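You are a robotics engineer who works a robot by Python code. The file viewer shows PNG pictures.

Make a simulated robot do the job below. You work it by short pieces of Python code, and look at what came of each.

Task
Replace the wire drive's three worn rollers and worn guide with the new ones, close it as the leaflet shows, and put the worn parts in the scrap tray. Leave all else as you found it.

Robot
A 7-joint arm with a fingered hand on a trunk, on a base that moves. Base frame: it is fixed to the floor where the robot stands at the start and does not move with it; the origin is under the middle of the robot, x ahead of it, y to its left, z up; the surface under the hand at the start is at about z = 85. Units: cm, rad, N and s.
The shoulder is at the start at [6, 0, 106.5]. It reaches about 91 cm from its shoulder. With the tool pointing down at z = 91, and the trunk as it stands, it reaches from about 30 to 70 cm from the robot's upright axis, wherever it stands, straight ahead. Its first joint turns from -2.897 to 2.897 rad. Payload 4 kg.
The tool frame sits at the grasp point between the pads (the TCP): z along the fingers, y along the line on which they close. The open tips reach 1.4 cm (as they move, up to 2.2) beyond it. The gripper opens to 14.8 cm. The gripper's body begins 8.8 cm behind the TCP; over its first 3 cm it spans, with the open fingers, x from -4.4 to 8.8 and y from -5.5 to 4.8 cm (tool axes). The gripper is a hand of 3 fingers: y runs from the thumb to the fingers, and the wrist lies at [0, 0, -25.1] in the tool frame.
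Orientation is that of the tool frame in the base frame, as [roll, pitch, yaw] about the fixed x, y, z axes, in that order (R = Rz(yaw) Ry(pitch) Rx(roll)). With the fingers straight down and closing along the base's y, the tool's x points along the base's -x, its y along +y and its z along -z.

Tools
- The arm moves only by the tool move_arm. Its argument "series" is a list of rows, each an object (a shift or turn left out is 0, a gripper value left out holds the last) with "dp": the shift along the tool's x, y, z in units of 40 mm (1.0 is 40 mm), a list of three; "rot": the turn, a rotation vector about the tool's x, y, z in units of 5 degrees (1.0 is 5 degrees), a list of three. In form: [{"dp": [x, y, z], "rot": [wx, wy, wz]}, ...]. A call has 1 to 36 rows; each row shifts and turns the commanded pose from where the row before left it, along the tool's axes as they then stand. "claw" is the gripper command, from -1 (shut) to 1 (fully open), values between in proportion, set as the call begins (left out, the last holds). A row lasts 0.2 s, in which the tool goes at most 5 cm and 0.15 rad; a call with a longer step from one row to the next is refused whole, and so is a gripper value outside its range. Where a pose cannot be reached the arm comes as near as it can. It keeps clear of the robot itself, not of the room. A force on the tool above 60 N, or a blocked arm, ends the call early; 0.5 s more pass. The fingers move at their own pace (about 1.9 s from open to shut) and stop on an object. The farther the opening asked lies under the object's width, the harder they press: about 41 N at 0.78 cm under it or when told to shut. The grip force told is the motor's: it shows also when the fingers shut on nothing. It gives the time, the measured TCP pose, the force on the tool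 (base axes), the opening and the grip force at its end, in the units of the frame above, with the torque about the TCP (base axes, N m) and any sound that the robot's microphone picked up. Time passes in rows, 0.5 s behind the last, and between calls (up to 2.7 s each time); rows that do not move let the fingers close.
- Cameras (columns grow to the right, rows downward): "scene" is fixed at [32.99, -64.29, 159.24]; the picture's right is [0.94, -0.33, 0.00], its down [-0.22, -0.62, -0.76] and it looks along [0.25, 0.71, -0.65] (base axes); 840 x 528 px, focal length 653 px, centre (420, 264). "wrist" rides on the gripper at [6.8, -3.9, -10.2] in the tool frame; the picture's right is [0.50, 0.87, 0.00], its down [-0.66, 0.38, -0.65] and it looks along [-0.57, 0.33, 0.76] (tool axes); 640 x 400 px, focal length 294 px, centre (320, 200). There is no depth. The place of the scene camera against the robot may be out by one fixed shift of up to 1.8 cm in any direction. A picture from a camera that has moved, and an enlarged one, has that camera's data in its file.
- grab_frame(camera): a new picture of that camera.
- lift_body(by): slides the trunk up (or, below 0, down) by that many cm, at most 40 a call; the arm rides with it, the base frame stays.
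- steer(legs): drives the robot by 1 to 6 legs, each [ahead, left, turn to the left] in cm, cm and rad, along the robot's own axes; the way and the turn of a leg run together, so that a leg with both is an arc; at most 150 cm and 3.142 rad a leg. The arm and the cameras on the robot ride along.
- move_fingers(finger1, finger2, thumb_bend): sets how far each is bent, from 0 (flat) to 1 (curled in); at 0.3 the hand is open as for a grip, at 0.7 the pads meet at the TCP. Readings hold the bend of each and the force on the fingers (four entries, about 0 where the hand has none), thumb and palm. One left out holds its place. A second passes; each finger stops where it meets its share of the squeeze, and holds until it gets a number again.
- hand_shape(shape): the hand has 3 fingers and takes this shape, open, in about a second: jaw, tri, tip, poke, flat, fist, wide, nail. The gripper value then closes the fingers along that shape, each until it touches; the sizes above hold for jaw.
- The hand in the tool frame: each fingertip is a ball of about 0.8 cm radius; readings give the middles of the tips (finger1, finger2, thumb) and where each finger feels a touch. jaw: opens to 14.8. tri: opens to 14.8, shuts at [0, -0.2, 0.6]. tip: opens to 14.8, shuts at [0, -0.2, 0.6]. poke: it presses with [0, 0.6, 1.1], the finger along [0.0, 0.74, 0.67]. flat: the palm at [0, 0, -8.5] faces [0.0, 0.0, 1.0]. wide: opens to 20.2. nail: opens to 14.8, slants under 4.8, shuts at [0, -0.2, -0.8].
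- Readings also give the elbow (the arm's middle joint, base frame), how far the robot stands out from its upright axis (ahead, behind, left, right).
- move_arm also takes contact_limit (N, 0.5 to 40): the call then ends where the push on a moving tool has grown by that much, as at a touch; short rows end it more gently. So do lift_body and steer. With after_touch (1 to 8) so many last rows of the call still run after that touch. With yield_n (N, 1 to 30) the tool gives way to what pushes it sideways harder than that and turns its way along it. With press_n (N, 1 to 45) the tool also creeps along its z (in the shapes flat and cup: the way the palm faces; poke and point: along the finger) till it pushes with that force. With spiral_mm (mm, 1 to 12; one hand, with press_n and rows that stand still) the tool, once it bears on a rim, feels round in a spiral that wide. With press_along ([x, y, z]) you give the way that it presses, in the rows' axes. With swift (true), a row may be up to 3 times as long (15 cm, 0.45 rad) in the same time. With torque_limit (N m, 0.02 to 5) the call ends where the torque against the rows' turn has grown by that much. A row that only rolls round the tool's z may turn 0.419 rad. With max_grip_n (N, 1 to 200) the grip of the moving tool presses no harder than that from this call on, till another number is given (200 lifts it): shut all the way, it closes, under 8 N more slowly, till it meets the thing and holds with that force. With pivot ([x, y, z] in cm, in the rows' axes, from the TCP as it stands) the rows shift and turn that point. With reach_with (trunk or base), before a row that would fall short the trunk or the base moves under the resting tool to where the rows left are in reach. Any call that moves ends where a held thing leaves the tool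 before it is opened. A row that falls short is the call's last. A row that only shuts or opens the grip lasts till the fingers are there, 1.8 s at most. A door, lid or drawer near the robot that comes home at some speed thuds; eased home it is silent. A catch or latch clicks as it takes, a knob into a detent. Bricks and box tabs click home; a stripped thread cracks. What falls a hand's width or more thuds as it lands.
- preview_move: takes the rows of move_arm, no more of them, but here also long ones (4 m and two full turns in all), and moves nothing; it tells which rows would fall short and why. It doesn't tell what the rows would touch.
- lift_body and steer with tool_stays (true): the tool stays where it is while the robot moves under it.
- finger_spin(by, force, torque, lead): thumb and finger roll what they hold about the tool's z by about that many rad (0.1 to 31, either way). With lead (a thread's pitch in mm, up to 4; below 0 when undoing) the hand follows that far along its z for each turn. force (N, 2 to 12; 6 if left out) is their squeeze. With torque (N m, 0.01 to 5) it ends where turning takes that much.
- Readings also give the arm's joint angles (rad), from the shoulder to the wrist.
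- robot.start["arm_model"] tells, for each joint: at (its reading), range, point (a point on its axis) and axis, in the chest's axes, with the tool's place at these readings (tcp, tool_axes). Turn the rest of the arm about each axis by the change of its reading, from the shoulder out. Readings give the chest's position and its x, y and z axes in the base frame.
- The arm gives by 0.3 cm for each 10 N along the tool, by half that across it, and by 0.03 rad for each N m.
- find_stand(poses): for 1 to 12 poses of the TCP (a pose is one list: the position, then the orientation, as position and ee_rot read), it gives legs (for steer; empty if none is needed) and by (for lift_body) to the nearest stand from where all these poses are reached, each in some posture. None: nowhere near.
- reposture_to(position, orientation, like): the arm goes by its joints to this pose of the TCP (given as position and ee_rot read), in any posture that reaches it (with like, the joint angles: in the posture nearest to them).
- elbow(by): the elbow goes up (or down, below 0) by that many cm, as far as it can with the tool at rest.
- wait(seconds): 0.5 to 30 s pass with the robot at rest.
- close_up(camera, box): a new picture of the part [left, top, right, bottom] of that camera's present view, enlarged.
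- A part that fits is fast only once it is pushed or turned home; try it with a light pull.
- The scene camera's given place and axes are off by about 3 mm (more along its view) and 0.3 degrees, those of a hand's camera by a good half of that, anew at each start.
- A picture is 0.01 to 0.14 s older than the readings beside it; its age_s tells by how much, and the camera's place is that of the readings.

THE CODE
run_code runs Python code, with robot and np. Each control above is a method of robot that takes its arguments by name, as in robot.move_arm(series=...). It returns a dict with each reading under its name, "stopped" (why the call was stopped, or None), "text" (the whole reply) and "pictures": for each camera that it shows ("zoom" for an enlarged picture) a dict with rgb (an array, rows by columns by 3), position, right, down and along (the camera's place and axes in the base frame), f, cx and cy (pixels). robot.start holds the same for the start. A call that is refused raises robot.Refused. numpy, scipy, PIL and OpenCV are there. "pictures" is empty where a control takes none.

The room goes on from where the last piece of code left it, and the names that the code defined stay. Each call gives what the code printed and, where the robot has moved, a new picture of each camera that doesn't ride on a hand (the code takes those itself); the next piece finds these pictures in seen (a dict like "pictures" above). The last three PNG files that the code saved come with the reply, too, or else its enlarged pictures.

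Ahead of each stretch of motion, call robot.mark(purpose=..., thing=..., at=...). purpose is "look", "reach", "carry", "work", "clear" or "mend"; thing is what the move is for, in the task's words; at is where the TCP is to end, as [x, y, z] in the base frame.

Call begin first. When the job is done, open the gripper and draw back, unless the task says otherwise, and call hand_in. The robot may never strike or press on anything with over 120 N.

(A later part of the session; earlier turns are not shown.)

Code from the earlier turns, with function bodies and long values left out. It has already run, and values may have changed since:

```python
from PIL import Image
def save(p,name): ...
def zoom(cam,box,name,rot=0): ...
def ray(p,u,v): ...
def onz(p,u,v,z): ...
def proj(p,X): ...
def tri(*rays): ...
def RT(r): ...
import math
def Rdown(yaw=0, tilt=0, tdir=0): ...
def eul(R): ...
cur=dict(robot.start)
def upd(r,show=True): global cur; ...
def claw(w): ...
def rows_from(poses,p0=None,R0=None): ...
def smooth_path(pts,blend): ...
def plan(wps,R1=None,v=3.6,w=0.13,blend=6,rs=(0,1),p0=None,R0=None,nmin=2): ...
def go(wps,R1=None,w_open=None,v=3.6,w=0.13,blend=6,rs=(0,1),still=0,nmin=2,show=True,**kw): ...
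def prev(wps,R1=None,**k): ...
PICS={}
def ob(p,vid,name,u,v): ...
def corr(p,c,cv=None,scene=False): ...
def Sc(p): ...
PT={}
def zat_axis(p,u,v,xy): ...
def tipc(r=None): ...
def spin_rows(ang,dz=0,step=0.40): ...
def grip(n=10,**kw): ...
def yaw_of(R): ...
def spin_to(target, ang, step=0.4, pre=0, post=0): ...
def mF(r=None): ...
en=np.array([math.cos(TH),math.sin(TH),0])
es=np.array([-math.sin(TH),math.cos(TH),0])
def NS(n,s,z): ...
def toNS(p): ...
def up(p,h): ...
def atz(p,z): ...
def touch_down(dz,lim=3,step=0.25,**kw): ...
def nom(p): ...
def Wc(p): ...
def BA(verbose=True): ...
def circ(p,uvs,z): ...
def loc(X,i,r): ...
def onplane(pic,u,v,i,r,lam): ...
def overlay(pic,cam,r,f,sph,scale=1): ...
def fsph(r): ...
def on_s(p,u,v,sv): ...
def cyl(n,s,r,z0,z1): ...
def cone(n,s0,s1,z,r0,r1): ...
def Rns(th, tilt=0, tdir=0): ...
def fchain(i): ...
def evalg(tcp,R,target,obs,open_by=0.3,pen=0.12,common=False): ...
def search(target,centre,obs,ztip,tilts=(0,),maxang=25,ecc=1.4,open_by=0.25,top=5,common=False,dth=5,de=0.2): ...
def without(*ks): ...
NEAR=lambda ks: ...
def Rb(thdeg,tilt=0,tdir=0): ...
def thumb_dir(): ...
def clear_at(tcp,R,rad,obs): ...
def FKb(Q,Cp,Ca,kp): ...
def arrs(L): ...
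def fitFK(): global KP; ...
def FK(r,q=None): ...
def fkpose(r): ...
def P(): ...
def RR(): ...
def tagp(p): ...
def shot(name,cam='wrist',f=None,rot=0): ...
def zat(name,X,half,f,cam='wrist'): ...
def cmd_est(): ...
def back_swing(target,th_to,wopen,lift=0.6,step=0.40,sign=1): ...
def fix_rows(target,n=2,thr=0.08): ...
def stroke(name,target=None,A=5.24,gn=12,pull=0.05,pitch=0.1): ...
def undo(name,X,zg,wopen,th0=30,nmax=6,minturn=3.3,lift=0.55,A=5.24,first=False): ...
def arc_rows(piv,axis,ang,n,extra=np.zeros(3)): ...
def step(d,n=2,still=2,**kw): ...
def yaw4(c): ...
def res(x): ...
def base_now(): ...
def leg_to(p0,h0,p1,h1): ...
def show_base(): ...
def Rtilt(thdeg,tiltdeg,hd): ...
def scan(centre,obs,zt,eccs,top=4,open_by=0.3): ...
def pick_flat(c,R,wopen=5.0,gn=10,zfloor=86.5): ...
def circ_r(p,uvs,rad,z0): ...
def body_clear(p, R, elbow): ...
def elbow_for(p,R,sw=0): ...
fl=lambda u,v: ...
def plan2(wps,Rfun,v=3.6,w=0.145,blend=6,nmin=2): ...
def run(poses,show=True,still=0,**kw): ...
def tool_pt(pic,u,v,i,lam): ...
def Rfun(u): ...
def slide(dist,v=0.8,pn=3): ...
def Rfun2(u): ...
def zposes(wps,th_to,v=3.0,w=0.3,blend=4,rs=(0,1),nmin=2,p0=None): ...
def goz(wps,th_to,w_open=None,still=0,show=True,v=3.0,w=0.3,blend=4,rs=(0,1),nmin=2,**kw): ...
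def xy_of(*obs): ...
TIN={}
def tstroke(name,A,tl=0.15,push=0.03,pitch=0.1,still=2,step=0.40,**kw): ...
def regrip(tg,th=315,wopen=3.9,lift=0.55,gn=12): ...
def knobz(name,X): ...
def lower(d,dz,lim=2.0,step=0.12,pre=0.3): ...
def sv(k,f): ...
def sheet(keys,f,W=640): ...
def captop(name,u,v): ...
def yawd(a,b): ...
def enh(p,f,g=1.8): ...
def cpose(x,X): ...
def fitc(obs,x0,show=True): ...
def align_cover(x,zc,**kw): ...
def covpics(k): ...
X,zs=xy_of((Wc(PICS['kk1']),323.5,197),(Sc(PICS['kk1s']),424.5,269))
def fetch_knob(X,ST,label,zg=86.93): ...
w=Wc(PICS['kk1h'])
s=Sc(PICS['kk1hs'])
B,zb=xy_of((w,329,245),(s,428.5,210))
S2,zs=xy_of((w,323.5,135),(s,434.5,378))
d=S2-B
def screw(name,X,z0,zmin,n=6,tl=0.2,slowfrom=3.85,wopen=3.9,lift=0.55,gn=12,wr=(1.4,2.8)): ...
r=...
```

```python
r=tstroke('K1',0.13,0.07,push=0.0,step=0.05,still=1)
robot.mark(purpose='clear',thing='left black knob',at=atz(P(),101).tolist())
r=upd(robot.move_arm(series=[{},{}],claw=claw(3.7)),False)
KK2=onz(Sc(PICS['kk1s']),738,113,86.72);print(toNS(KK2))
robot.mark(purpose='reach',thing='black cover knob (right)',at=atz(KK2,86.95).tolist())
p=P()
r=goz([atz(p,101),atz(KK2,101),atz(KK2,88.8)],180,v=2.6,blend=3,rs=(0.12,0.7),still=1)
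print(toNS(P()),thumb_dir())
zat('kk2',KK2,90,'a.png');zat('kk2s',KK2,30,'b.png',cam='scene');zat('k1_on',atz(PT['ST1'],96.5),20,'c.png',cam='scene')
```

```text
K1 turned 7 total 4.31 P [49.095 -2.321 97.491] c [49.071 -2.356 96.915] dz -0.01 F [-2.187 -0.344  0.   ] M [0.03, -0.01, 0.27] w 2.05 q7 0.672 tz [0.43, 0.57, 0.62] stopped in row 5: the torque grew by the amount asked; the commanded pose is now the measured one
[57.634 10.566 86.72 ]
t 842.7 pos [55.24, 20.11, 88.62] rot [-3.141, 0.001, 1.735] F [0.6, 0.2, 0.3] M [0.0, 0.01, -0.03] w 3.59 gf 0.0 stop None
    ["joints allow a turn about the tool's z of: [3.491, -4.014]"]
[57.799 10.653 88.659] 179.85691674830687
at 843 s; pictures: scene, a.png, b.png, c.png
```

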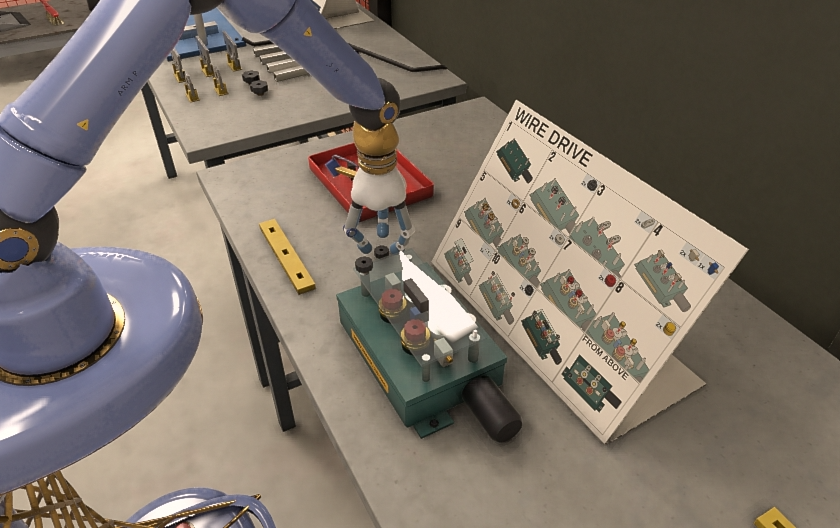

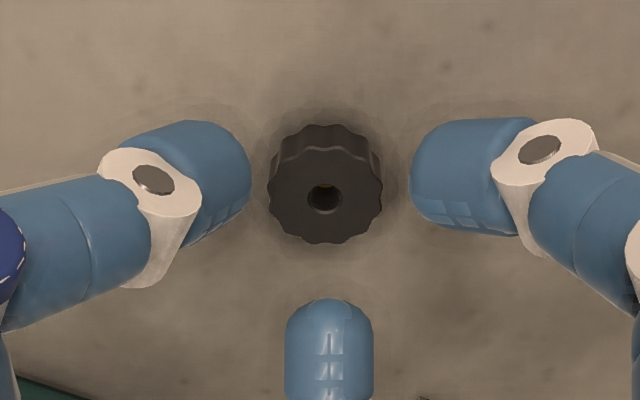

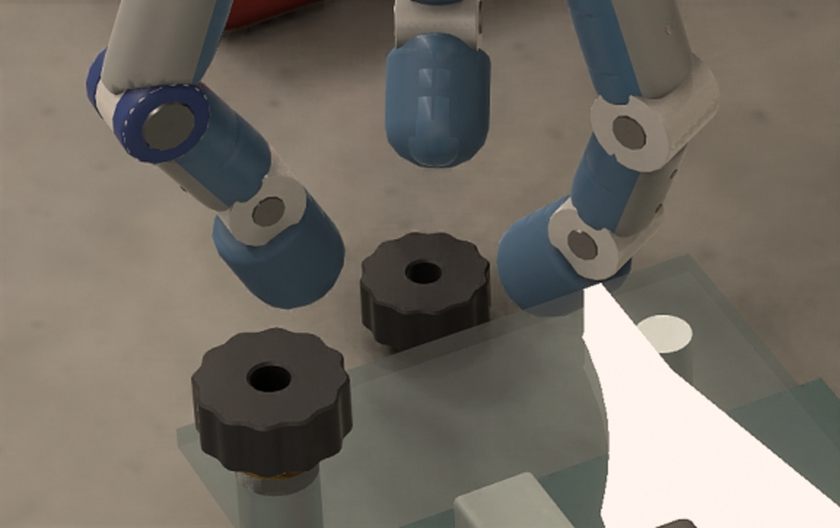

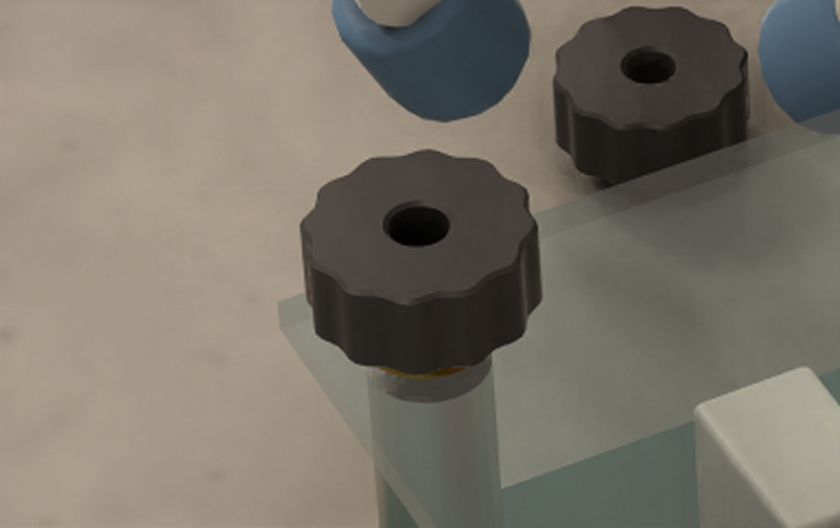

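```python
print('K1 top',toNS(zat_axis(Sc(PICS['k1_on']),417,223,PT['ST1'])),'orig',toNS(PT['K1']))
X,zs=xy_of((Wc(PICS['kk2']),324.5,198),(Sc(PICS['kk2s']),423,271));print(toNS(X),zs)
fetch_knob(X,PT['ST2'],'black knob onto the right cover stud')
zat('kk2h',atz(PT['ST2'],97.5),70,'a.png');zat('kk2hs',atz(PT['ST2'],97.5),28,'b.png',cam='scene')
```

```text
K1 top [49.029 -2.286 97.246] orig [49.028 -2.324 97.262]
[57.673 10.654 86.644] [np.float64(86.66284173822989), np.float64(86.62532504516702)]
t 845.4 pos [55.26, 20.08, 86.84] rot [-3.141, 0.001, 1.735] F [-0.8, 0.1, 0.2] M [-0.01, 0.02, -0.03] w 1.84 gf 7.7 stop None
    ['mean force: [-0.28, 0.27, 0.13]', 'touch: [[1.24, 0.65, 0.62], [-1.09, 0.57, 0.66], [0.01, -1.09, 0.57]]', "joints allow a turn about the tool's z of: [3.491, -4.014]"]
[57.8   10.667 86.899] [57.975 10.711 86.312] (array([0.046, 0.175]), np.float64(1.7684378703639188)) [5.8, 7.1, 0.1, 0.0, 7.3, 0.0]
t 850.7 pos [58.83, -11.11, 98.92] rot [3.14, -0.001, 1.742] F [0.1, -0.9, 0.1] M [0.0, -0.01, -0.01] w 1.84 gf 7.1 stop None
    ['mean force: [0.07, 0.21, 0.1]', 'touch: [[1.13, 0.67, 0.63], [-1.1, 0.64, 0.66], [-0.02, -1.12, 0.61]]', "joints allow a turn about the tool's z of: [4.189, -3.142]"]
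[ 56.188 -20.685  98.907] [ 56.121 -20.661  98.95 ] (array([0.046, 0.175]), np.float64(1.7684378703639188))
at 851 s; pictures: scene, a.png, b.png
```

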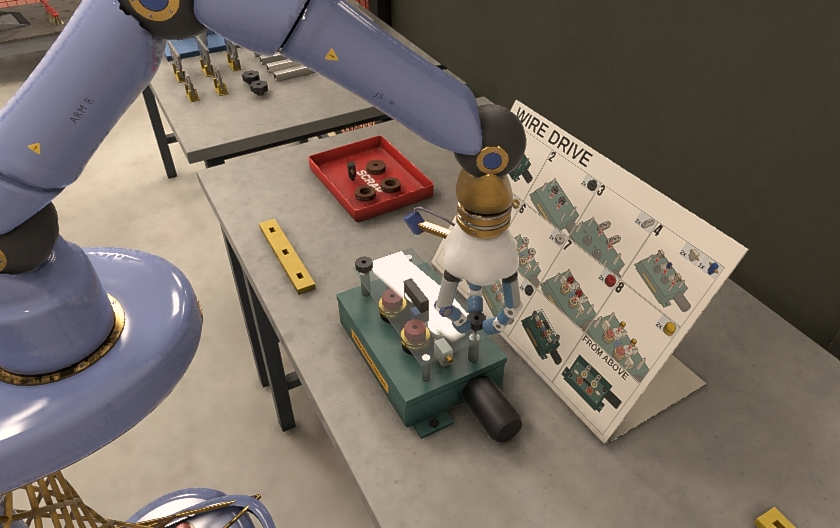

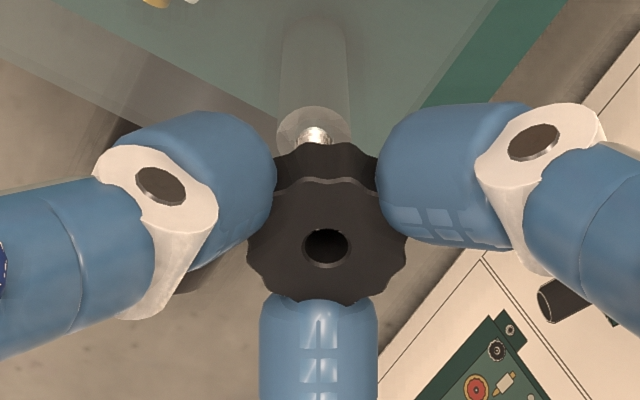

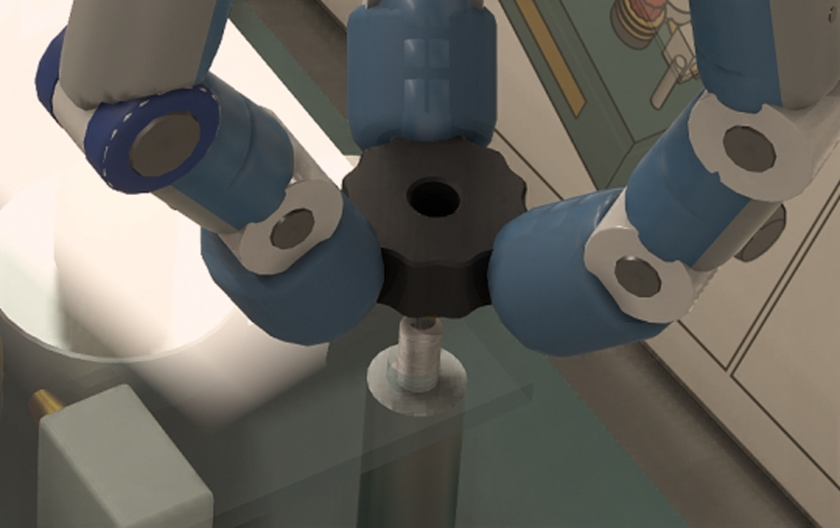

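```python
w=Wc(PICS['kk2h']);s=Sc(PICS['kk2hs'])
B,zb=xy_of((w,326.5,247),(s,433,198));S2,zs=xy_of((w,313.5,140),(s,418,378));print(toNS(B),zb,toNS(S2),zs,toNS(S2-B),'top-TCP',B[2]-P()[2])
d=S2-B;d[2]=0
if np.linalg.norm(d)<0.3: r=lower(d,1.25,lim=2.0,step=0.11,pre=0.25)
zat('kk2j',atz(PT['ST2'],97.5),70,'a.png');zat('kk2js',atz(PT['ST2'],97.5),28,'b.png',cam='scene')
```

```text
[ 56.299 -20.594  98.75 ] [np.float64(98.74908326332947), np.float64(98.7502618300247)] [ 56.17  -20.765  95.392] [np.float64(95.37874077699935), np.float64(95.40601124020961)] [-0.129 -0.171 -3.357] top-TCP -0.1574244265550533
P [ 56.061 -20.801  97.975] c [ 56.237 -20.751  97.418] F [-0.707  0.017 -2.   ] M [-0.01   0.002 -0.01 ] w 1.84 [[1.64, 0.95, 0.48], [-1.58, 0.87, 0.62], [-0.07, -1.59, 0.57]] stopped in row 11: the force on the tool changed by as much as was asked; the commanded pose now lies on the row's line, as far along as the tool got
at 853 s; pictures: scene, a.png, b.png
```

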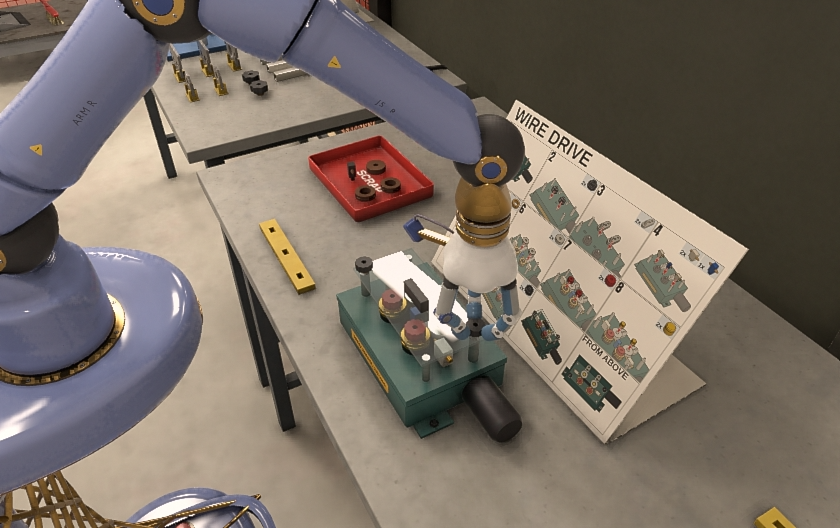

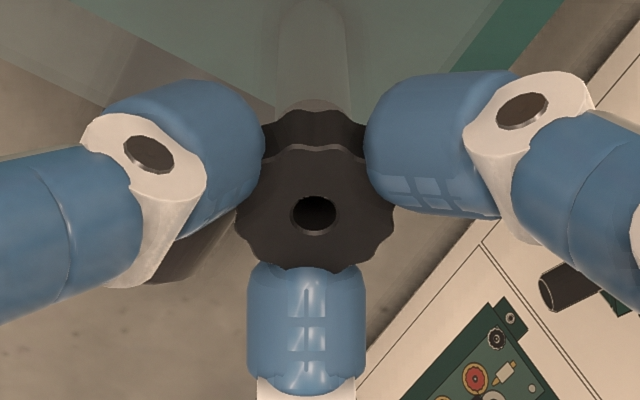

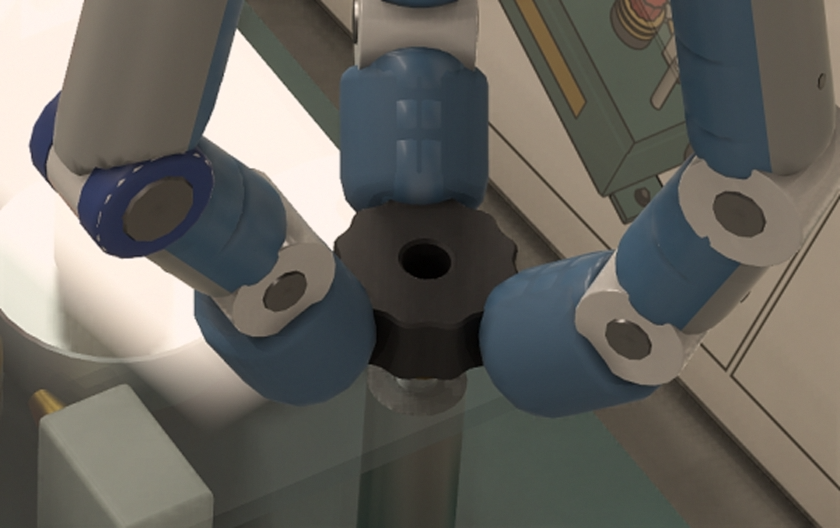

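```python
print(toNS(zat_axis(Sc(PICS['kk2js']),425,259,PT['ST2'])))
robot.mark(purpose='work',thing='screw the right black knob on',at=atz(PT['ST2'],97.48).tolist())
try:
    r=tstroke('K2',math.radians(165),0.15,push=0.02,pivot=[0.04,0.15,0],max_grip_n=12)
except robot.Refused as e:
    print(e);r=tstroke('K2',math.radians(165),0.15,push=0.02,max_grip_n=12)
if not r['stopped']: r=screw('K2',PT['ST2']-0.04*es-0.03*en,97.88,97.48,n=5,wopen=3.6,lift=0,tl=0.22)
zat('kk2m',atz(PT['ST2'],97.2),70,'a.png');zat('kk2ms',atz(PT['ST2'],97.5),28,'b.png',cam='scene')
```

```text
[ 56.23 -20.62  97.62]
K2 turned 165 total 0.46 P [ 56.327 -20.683  97.868] c [ 56.182 -20.783  97.334] dz -0.11 F [-0.686 -0.402 -2.09 ] M [-0.02, 0.02, 0.04] w 1.84 q7 2.025 tz [0.51, 0.6, 0.53] None
  grip P [ 56.303 -20.756  97.731] c [ 56.194 -20.813  97.127] F [ 0.041 -0.24   0.14 ] w 1.9 th 315 tz [0.61, 0.64, 0.64] None
K2 turned 300 total 1.29 P [ 56.244 -20.772  97.629] c [ 56.248 -20.849  97.059] dz -0.10 F [-0.674 -0.516  0.38 ] M [0.05, 0.02, -0.02] w 1.89 q7 2.025 tz [0.54, 0.62, 0.52] None
  grip P [ 56.293 -20.81   97.854] c [ 56.194 -20.8    97.14 ] F [-0.312 -0.049  2.1  ] w 1.36 th 315 tz [0.66, 0.86, 0.65] None
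at 871 s; pictures: scene, a.png, b.png
```

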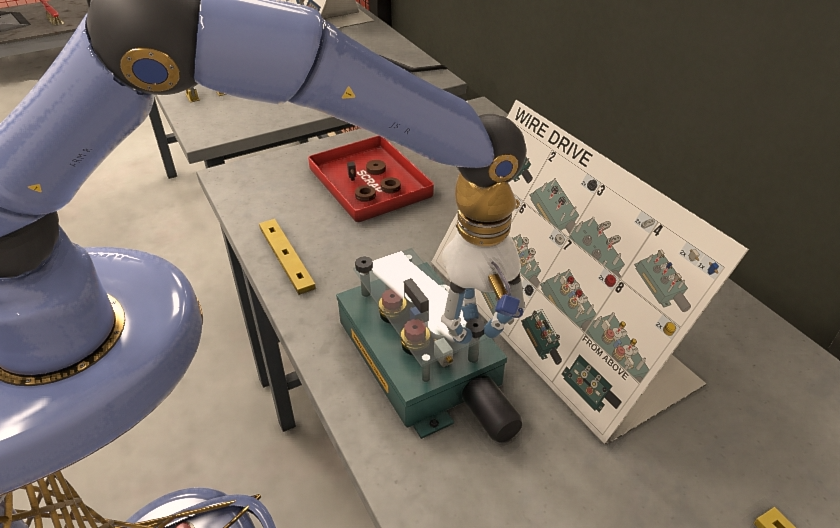

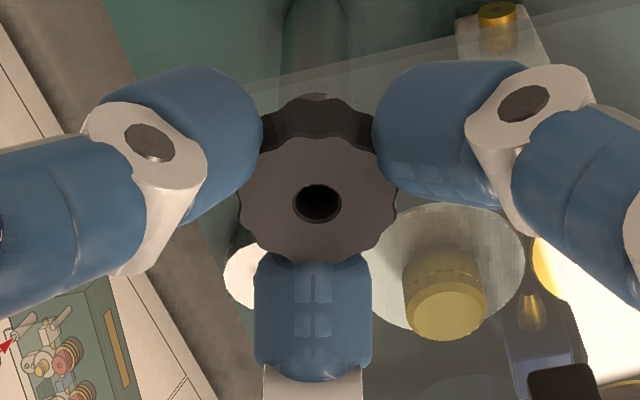

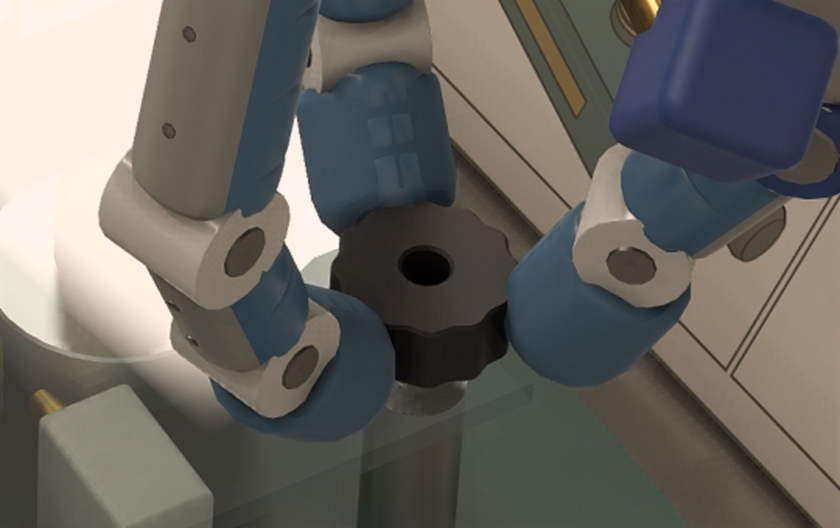

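```python
r=tstroke('K2',math.radians(300),0.22,push=0.0)
if not r['stopped'] and np.linalg.norm(mF())<7: r=screw('K2',PT['ST2']-0.06*es-0.03*en,97.82,97.44,n=4,wopen=3.6,lift=0,tl=0.23,wr=(1.1,2.8))
zat('kk2m',atz(PT['ST2'],97.2),70,'a.png');zat('kk2ms',atz(PT['ST2'],97.5),28,'b.png',cam='scene')
```

```text
K2 turned 300 total 2.13 P [ 56.248 -20.697  97.63 ] c [ 56.165 -20.791  97.056] dz -0.22 F [-1.146 -0.488  0.28 ] M [-0.04, 0.03, 0.02] w 1.84 q7 2.019 tz [0.51, 0.55, 0.53] None
  grip P [ 56.137 -20.642  97.545] c [ 56.259 -20.858  96.818] F [-1.085 -0.427  0.8  ] w 1.77 th 315 tz [0.71, 0.78, 0.63] None
K2 turned 301 total 2.96 P [ 56.212 -20.746  97.514] c [ 56.241 -20.825  96.898] dz -0.03 F [-1.488 -2.955 -0.03 ] M [-0.04, -0.02, 0.01] w 1.88 q7 2.023 tz [0.63, 0.64, 0.61] None
  grip P [ 56.241 -20.667  97.437] c [ 56.168 -20.771  96.911] F [ 0.321 -0.084  0.23 ] w 2.07 th 316 tz [0.46, 0.47, 0.58] None
K2 turned 300 total 3.80 P [ 56.27  -20.77   97.304] c [ 56.276 -20.892  96.751] dz -0.13 F [ 0.509 -4.11   0.1  ] M [-0.03, -0.01, 0.01] w 2.01 q7 2.012 tz [0.65, 0.52, 0.49] None
  grip P [ 56.331 -20.769  97.312] c [ 56.296 -20.794  96.699] F [-0.09  -0.056  0.47 ] w 1.91 th 315 tz [0.61, 0.63, 0.55] None
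K2 turned 199 total 4.35 P [ 56.424 -20.653  97.468] c [ 56.25  -20.711  96.927] dz 0.16 F [ 2.744 -1.777 -0.2  ] M [-0.01, -0.01, 0.19] w 1.91 q7 0.485 tz [0.5, 0.55, 0.45] stopped in row 21: the torque grew by the amount asked; the commanded pose is now the measured one
t: 905.9
position: [59.05, -11.01, 97.47]
ee_rot: [3.139, -0.001, 0.63]
force: [3.0, -1.3, -0.2]
moment: [-0.01, -0.01, 0.19]
gripper_width: 1.91
finger_force: 11.7
shape: tip
bend: [0.66, 0.64, 0.64]
finger forces: [10.7, 15.9, 0.1, 0.1, 9.3, 0.0]
fingertips: [[1.4, 0.72, 0.59], [-1.46, 1.17, 0.6], [0.06, -1.76, 0.43]]
touch: [[0.9, 0.6, 0.5], [-1.16, 0.77, 0.55], [-0.14, -1.13, 0.45]]
joint angles: [0.22, 0.703, -0.314, 1.545, 0.253, 0.929, 0.485]
elbow: [33.33, 0.58, 139.26]
joints allow a turn about the tool's z of: [2.967, -4.363]
trunk travel left (down, up): [-59.1, -0.1]
robot x, y, heading: [3.41, 2.04, 0.164]
stands out: [59.9, 31.6, 33.2, 29.0]
chest position: [3.08, 2.03, 115.55]
chest axes: [[0.987, 0.1605, -0.0006], [-0.1605, 0.987, 0.0002], [0.0006, -0.0001, 1.0]]
stopped in row 21: the torque grew by the amount asked; the commanded pose is now the measured one
at 906 s; pictures: scene, a.png, b.png
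```

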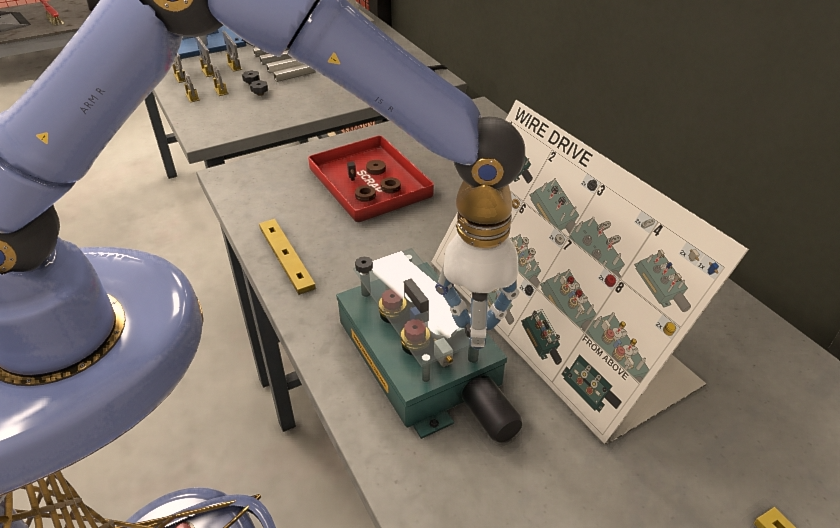

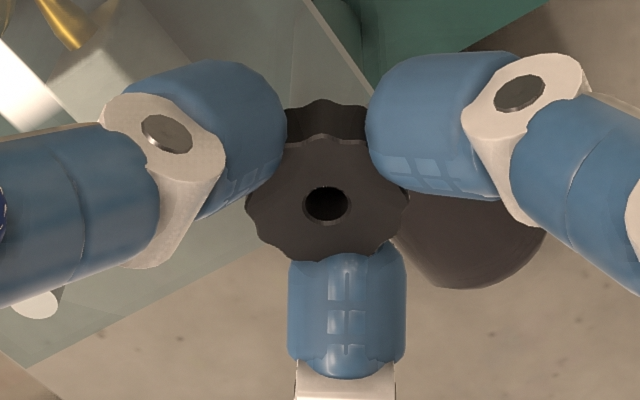

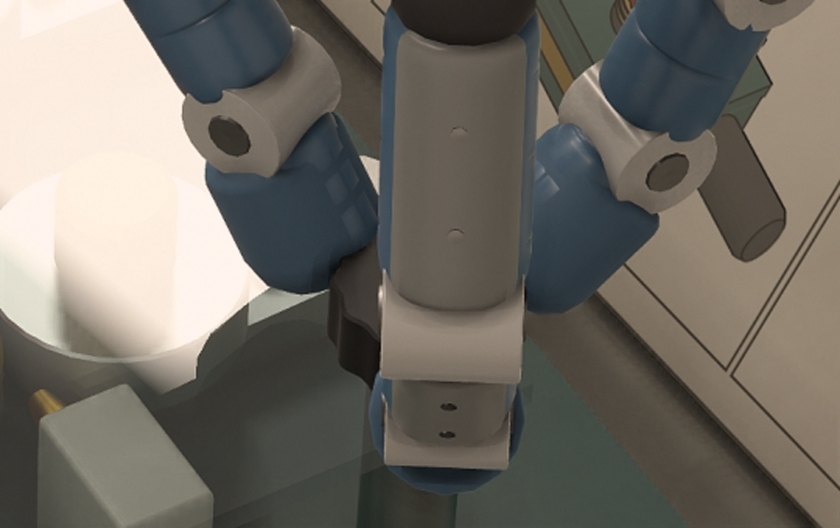

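```python
r=tstroke('K2',0.13,0.07,push=0.0,step=0.05,still=1)
END=NS(42,-8,114)
robot.mark(purpose='clear',thing='wire drive (finished)',at=END.tolist())
r=upd(robot.move_arm(series=[{},{}],claw=claw(3.8)),False)
p=P()
r=go([atz(p,101.5)],None,v=1.6,nmin=3,show=False)
r=go([atz(p-3*en,107),END],Rb(120),v=3.0,blend=6,still=1,claw=1)
print(toNS(P()))
zat('fin',NS(52.6,-11.4,94),68,'a.png',cam='scene');zat('fin_tray',NS(64,28,86),45,'b.png',cam='scene');shot('finw','wrist','c.png')
```

```text
K2 turned 7 total 4.37 P [ 56.457 -20.759  97.504] c [ 56.285 -20.787  96.896] dz 0.04 F [ 1.856 -2.237  0.2  ] M [0.0, -0.03, 0.24] w 1.92 q7 0.595 tz [0.44, 0.58, 0.6] None
t 912.5 pos [42.73, -0.92, 114.13] rot [-3.138, 0.001, 0.681] F [-0.2, 0.2, 0.2] M [0.02, -0.01, 0.01] w 14.83 gf 0.1 stop None
    ["joints allow a turn about the tool's z of: [2.094, -3.665]"]
[ 41.987  -7.969 114.086]
at 913 s; pictures: scene, a.png, b.png, c.png
```

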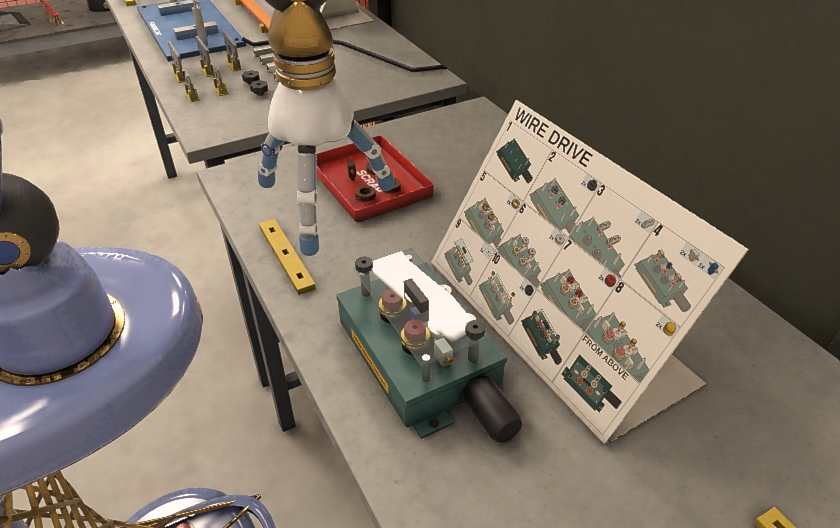

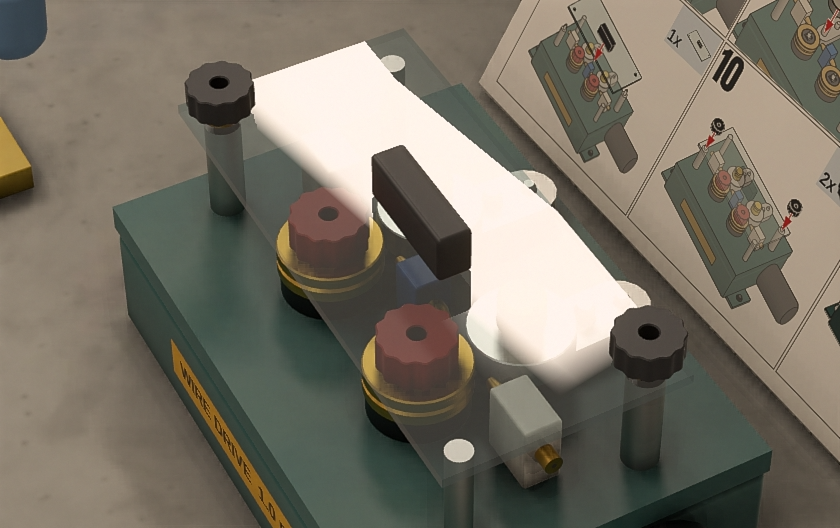

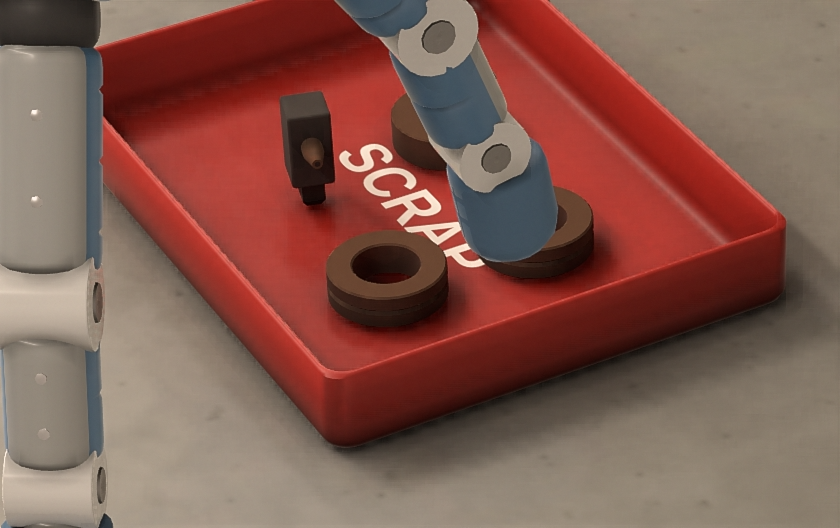

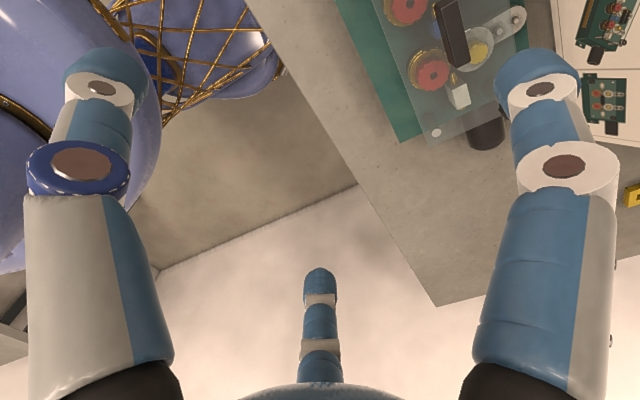

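```python
s=Sc(PICS['fin'])
print('K1',toNS(zat_axis(s,218,82,PT['ST1'])),'orig',toNS(PT['K1']));print('K2',toNS(zat_axis(s,649,331,PT['ST2'])),'orig',toNS(PT['K2']))
a=np.asarray(robot.start['pictures']['scene']['rgb']).astype(float);b=np.asarray(robot.grab_frame(camera='scene')['pictures']['scene']['rgb']).astype(float)
Image.fromarray(np.vstack([a,b]).astype(np.uint8)).save('a.png')
Image.fromarray(((a+b)/2).astype(np.uint8)).resize((1400,880),Image.BICUBIC).save('b.png')
```

```text
K1 [49.005 -2.276 97.269] orig [49.028 -2.324 97.262]
K2 [ 56.236 -20.624  97.266] orig [ 56.2   -20.621  97.228]
at 913 s; pictures: a.png, b.png
```

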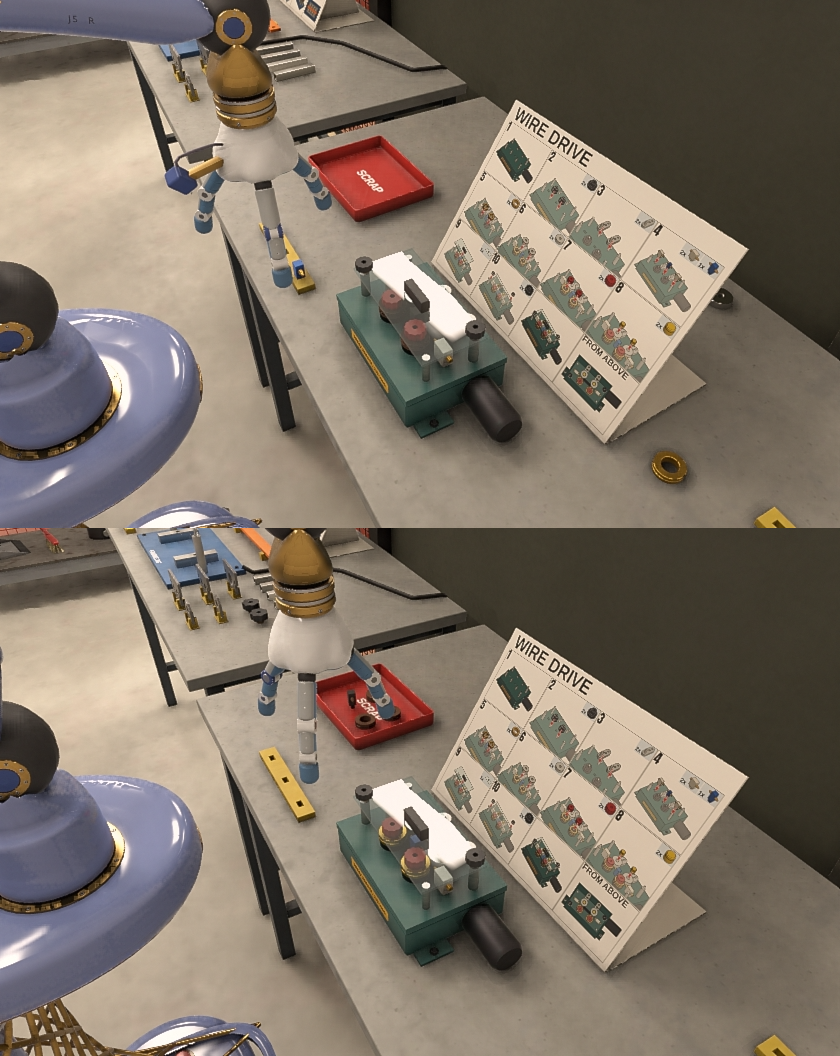

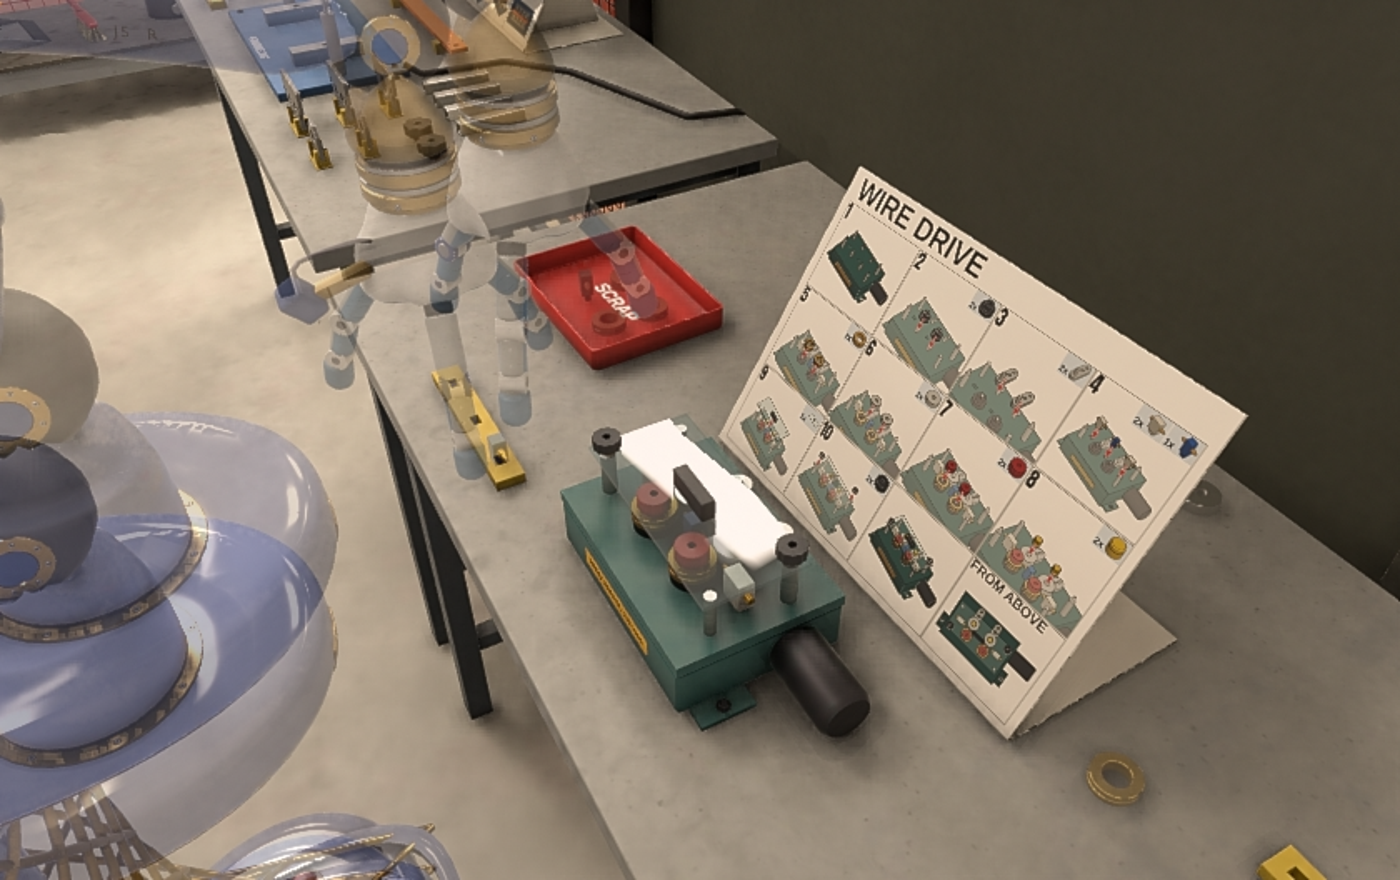

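Request:
hand_in()

```text
Handed in.
```

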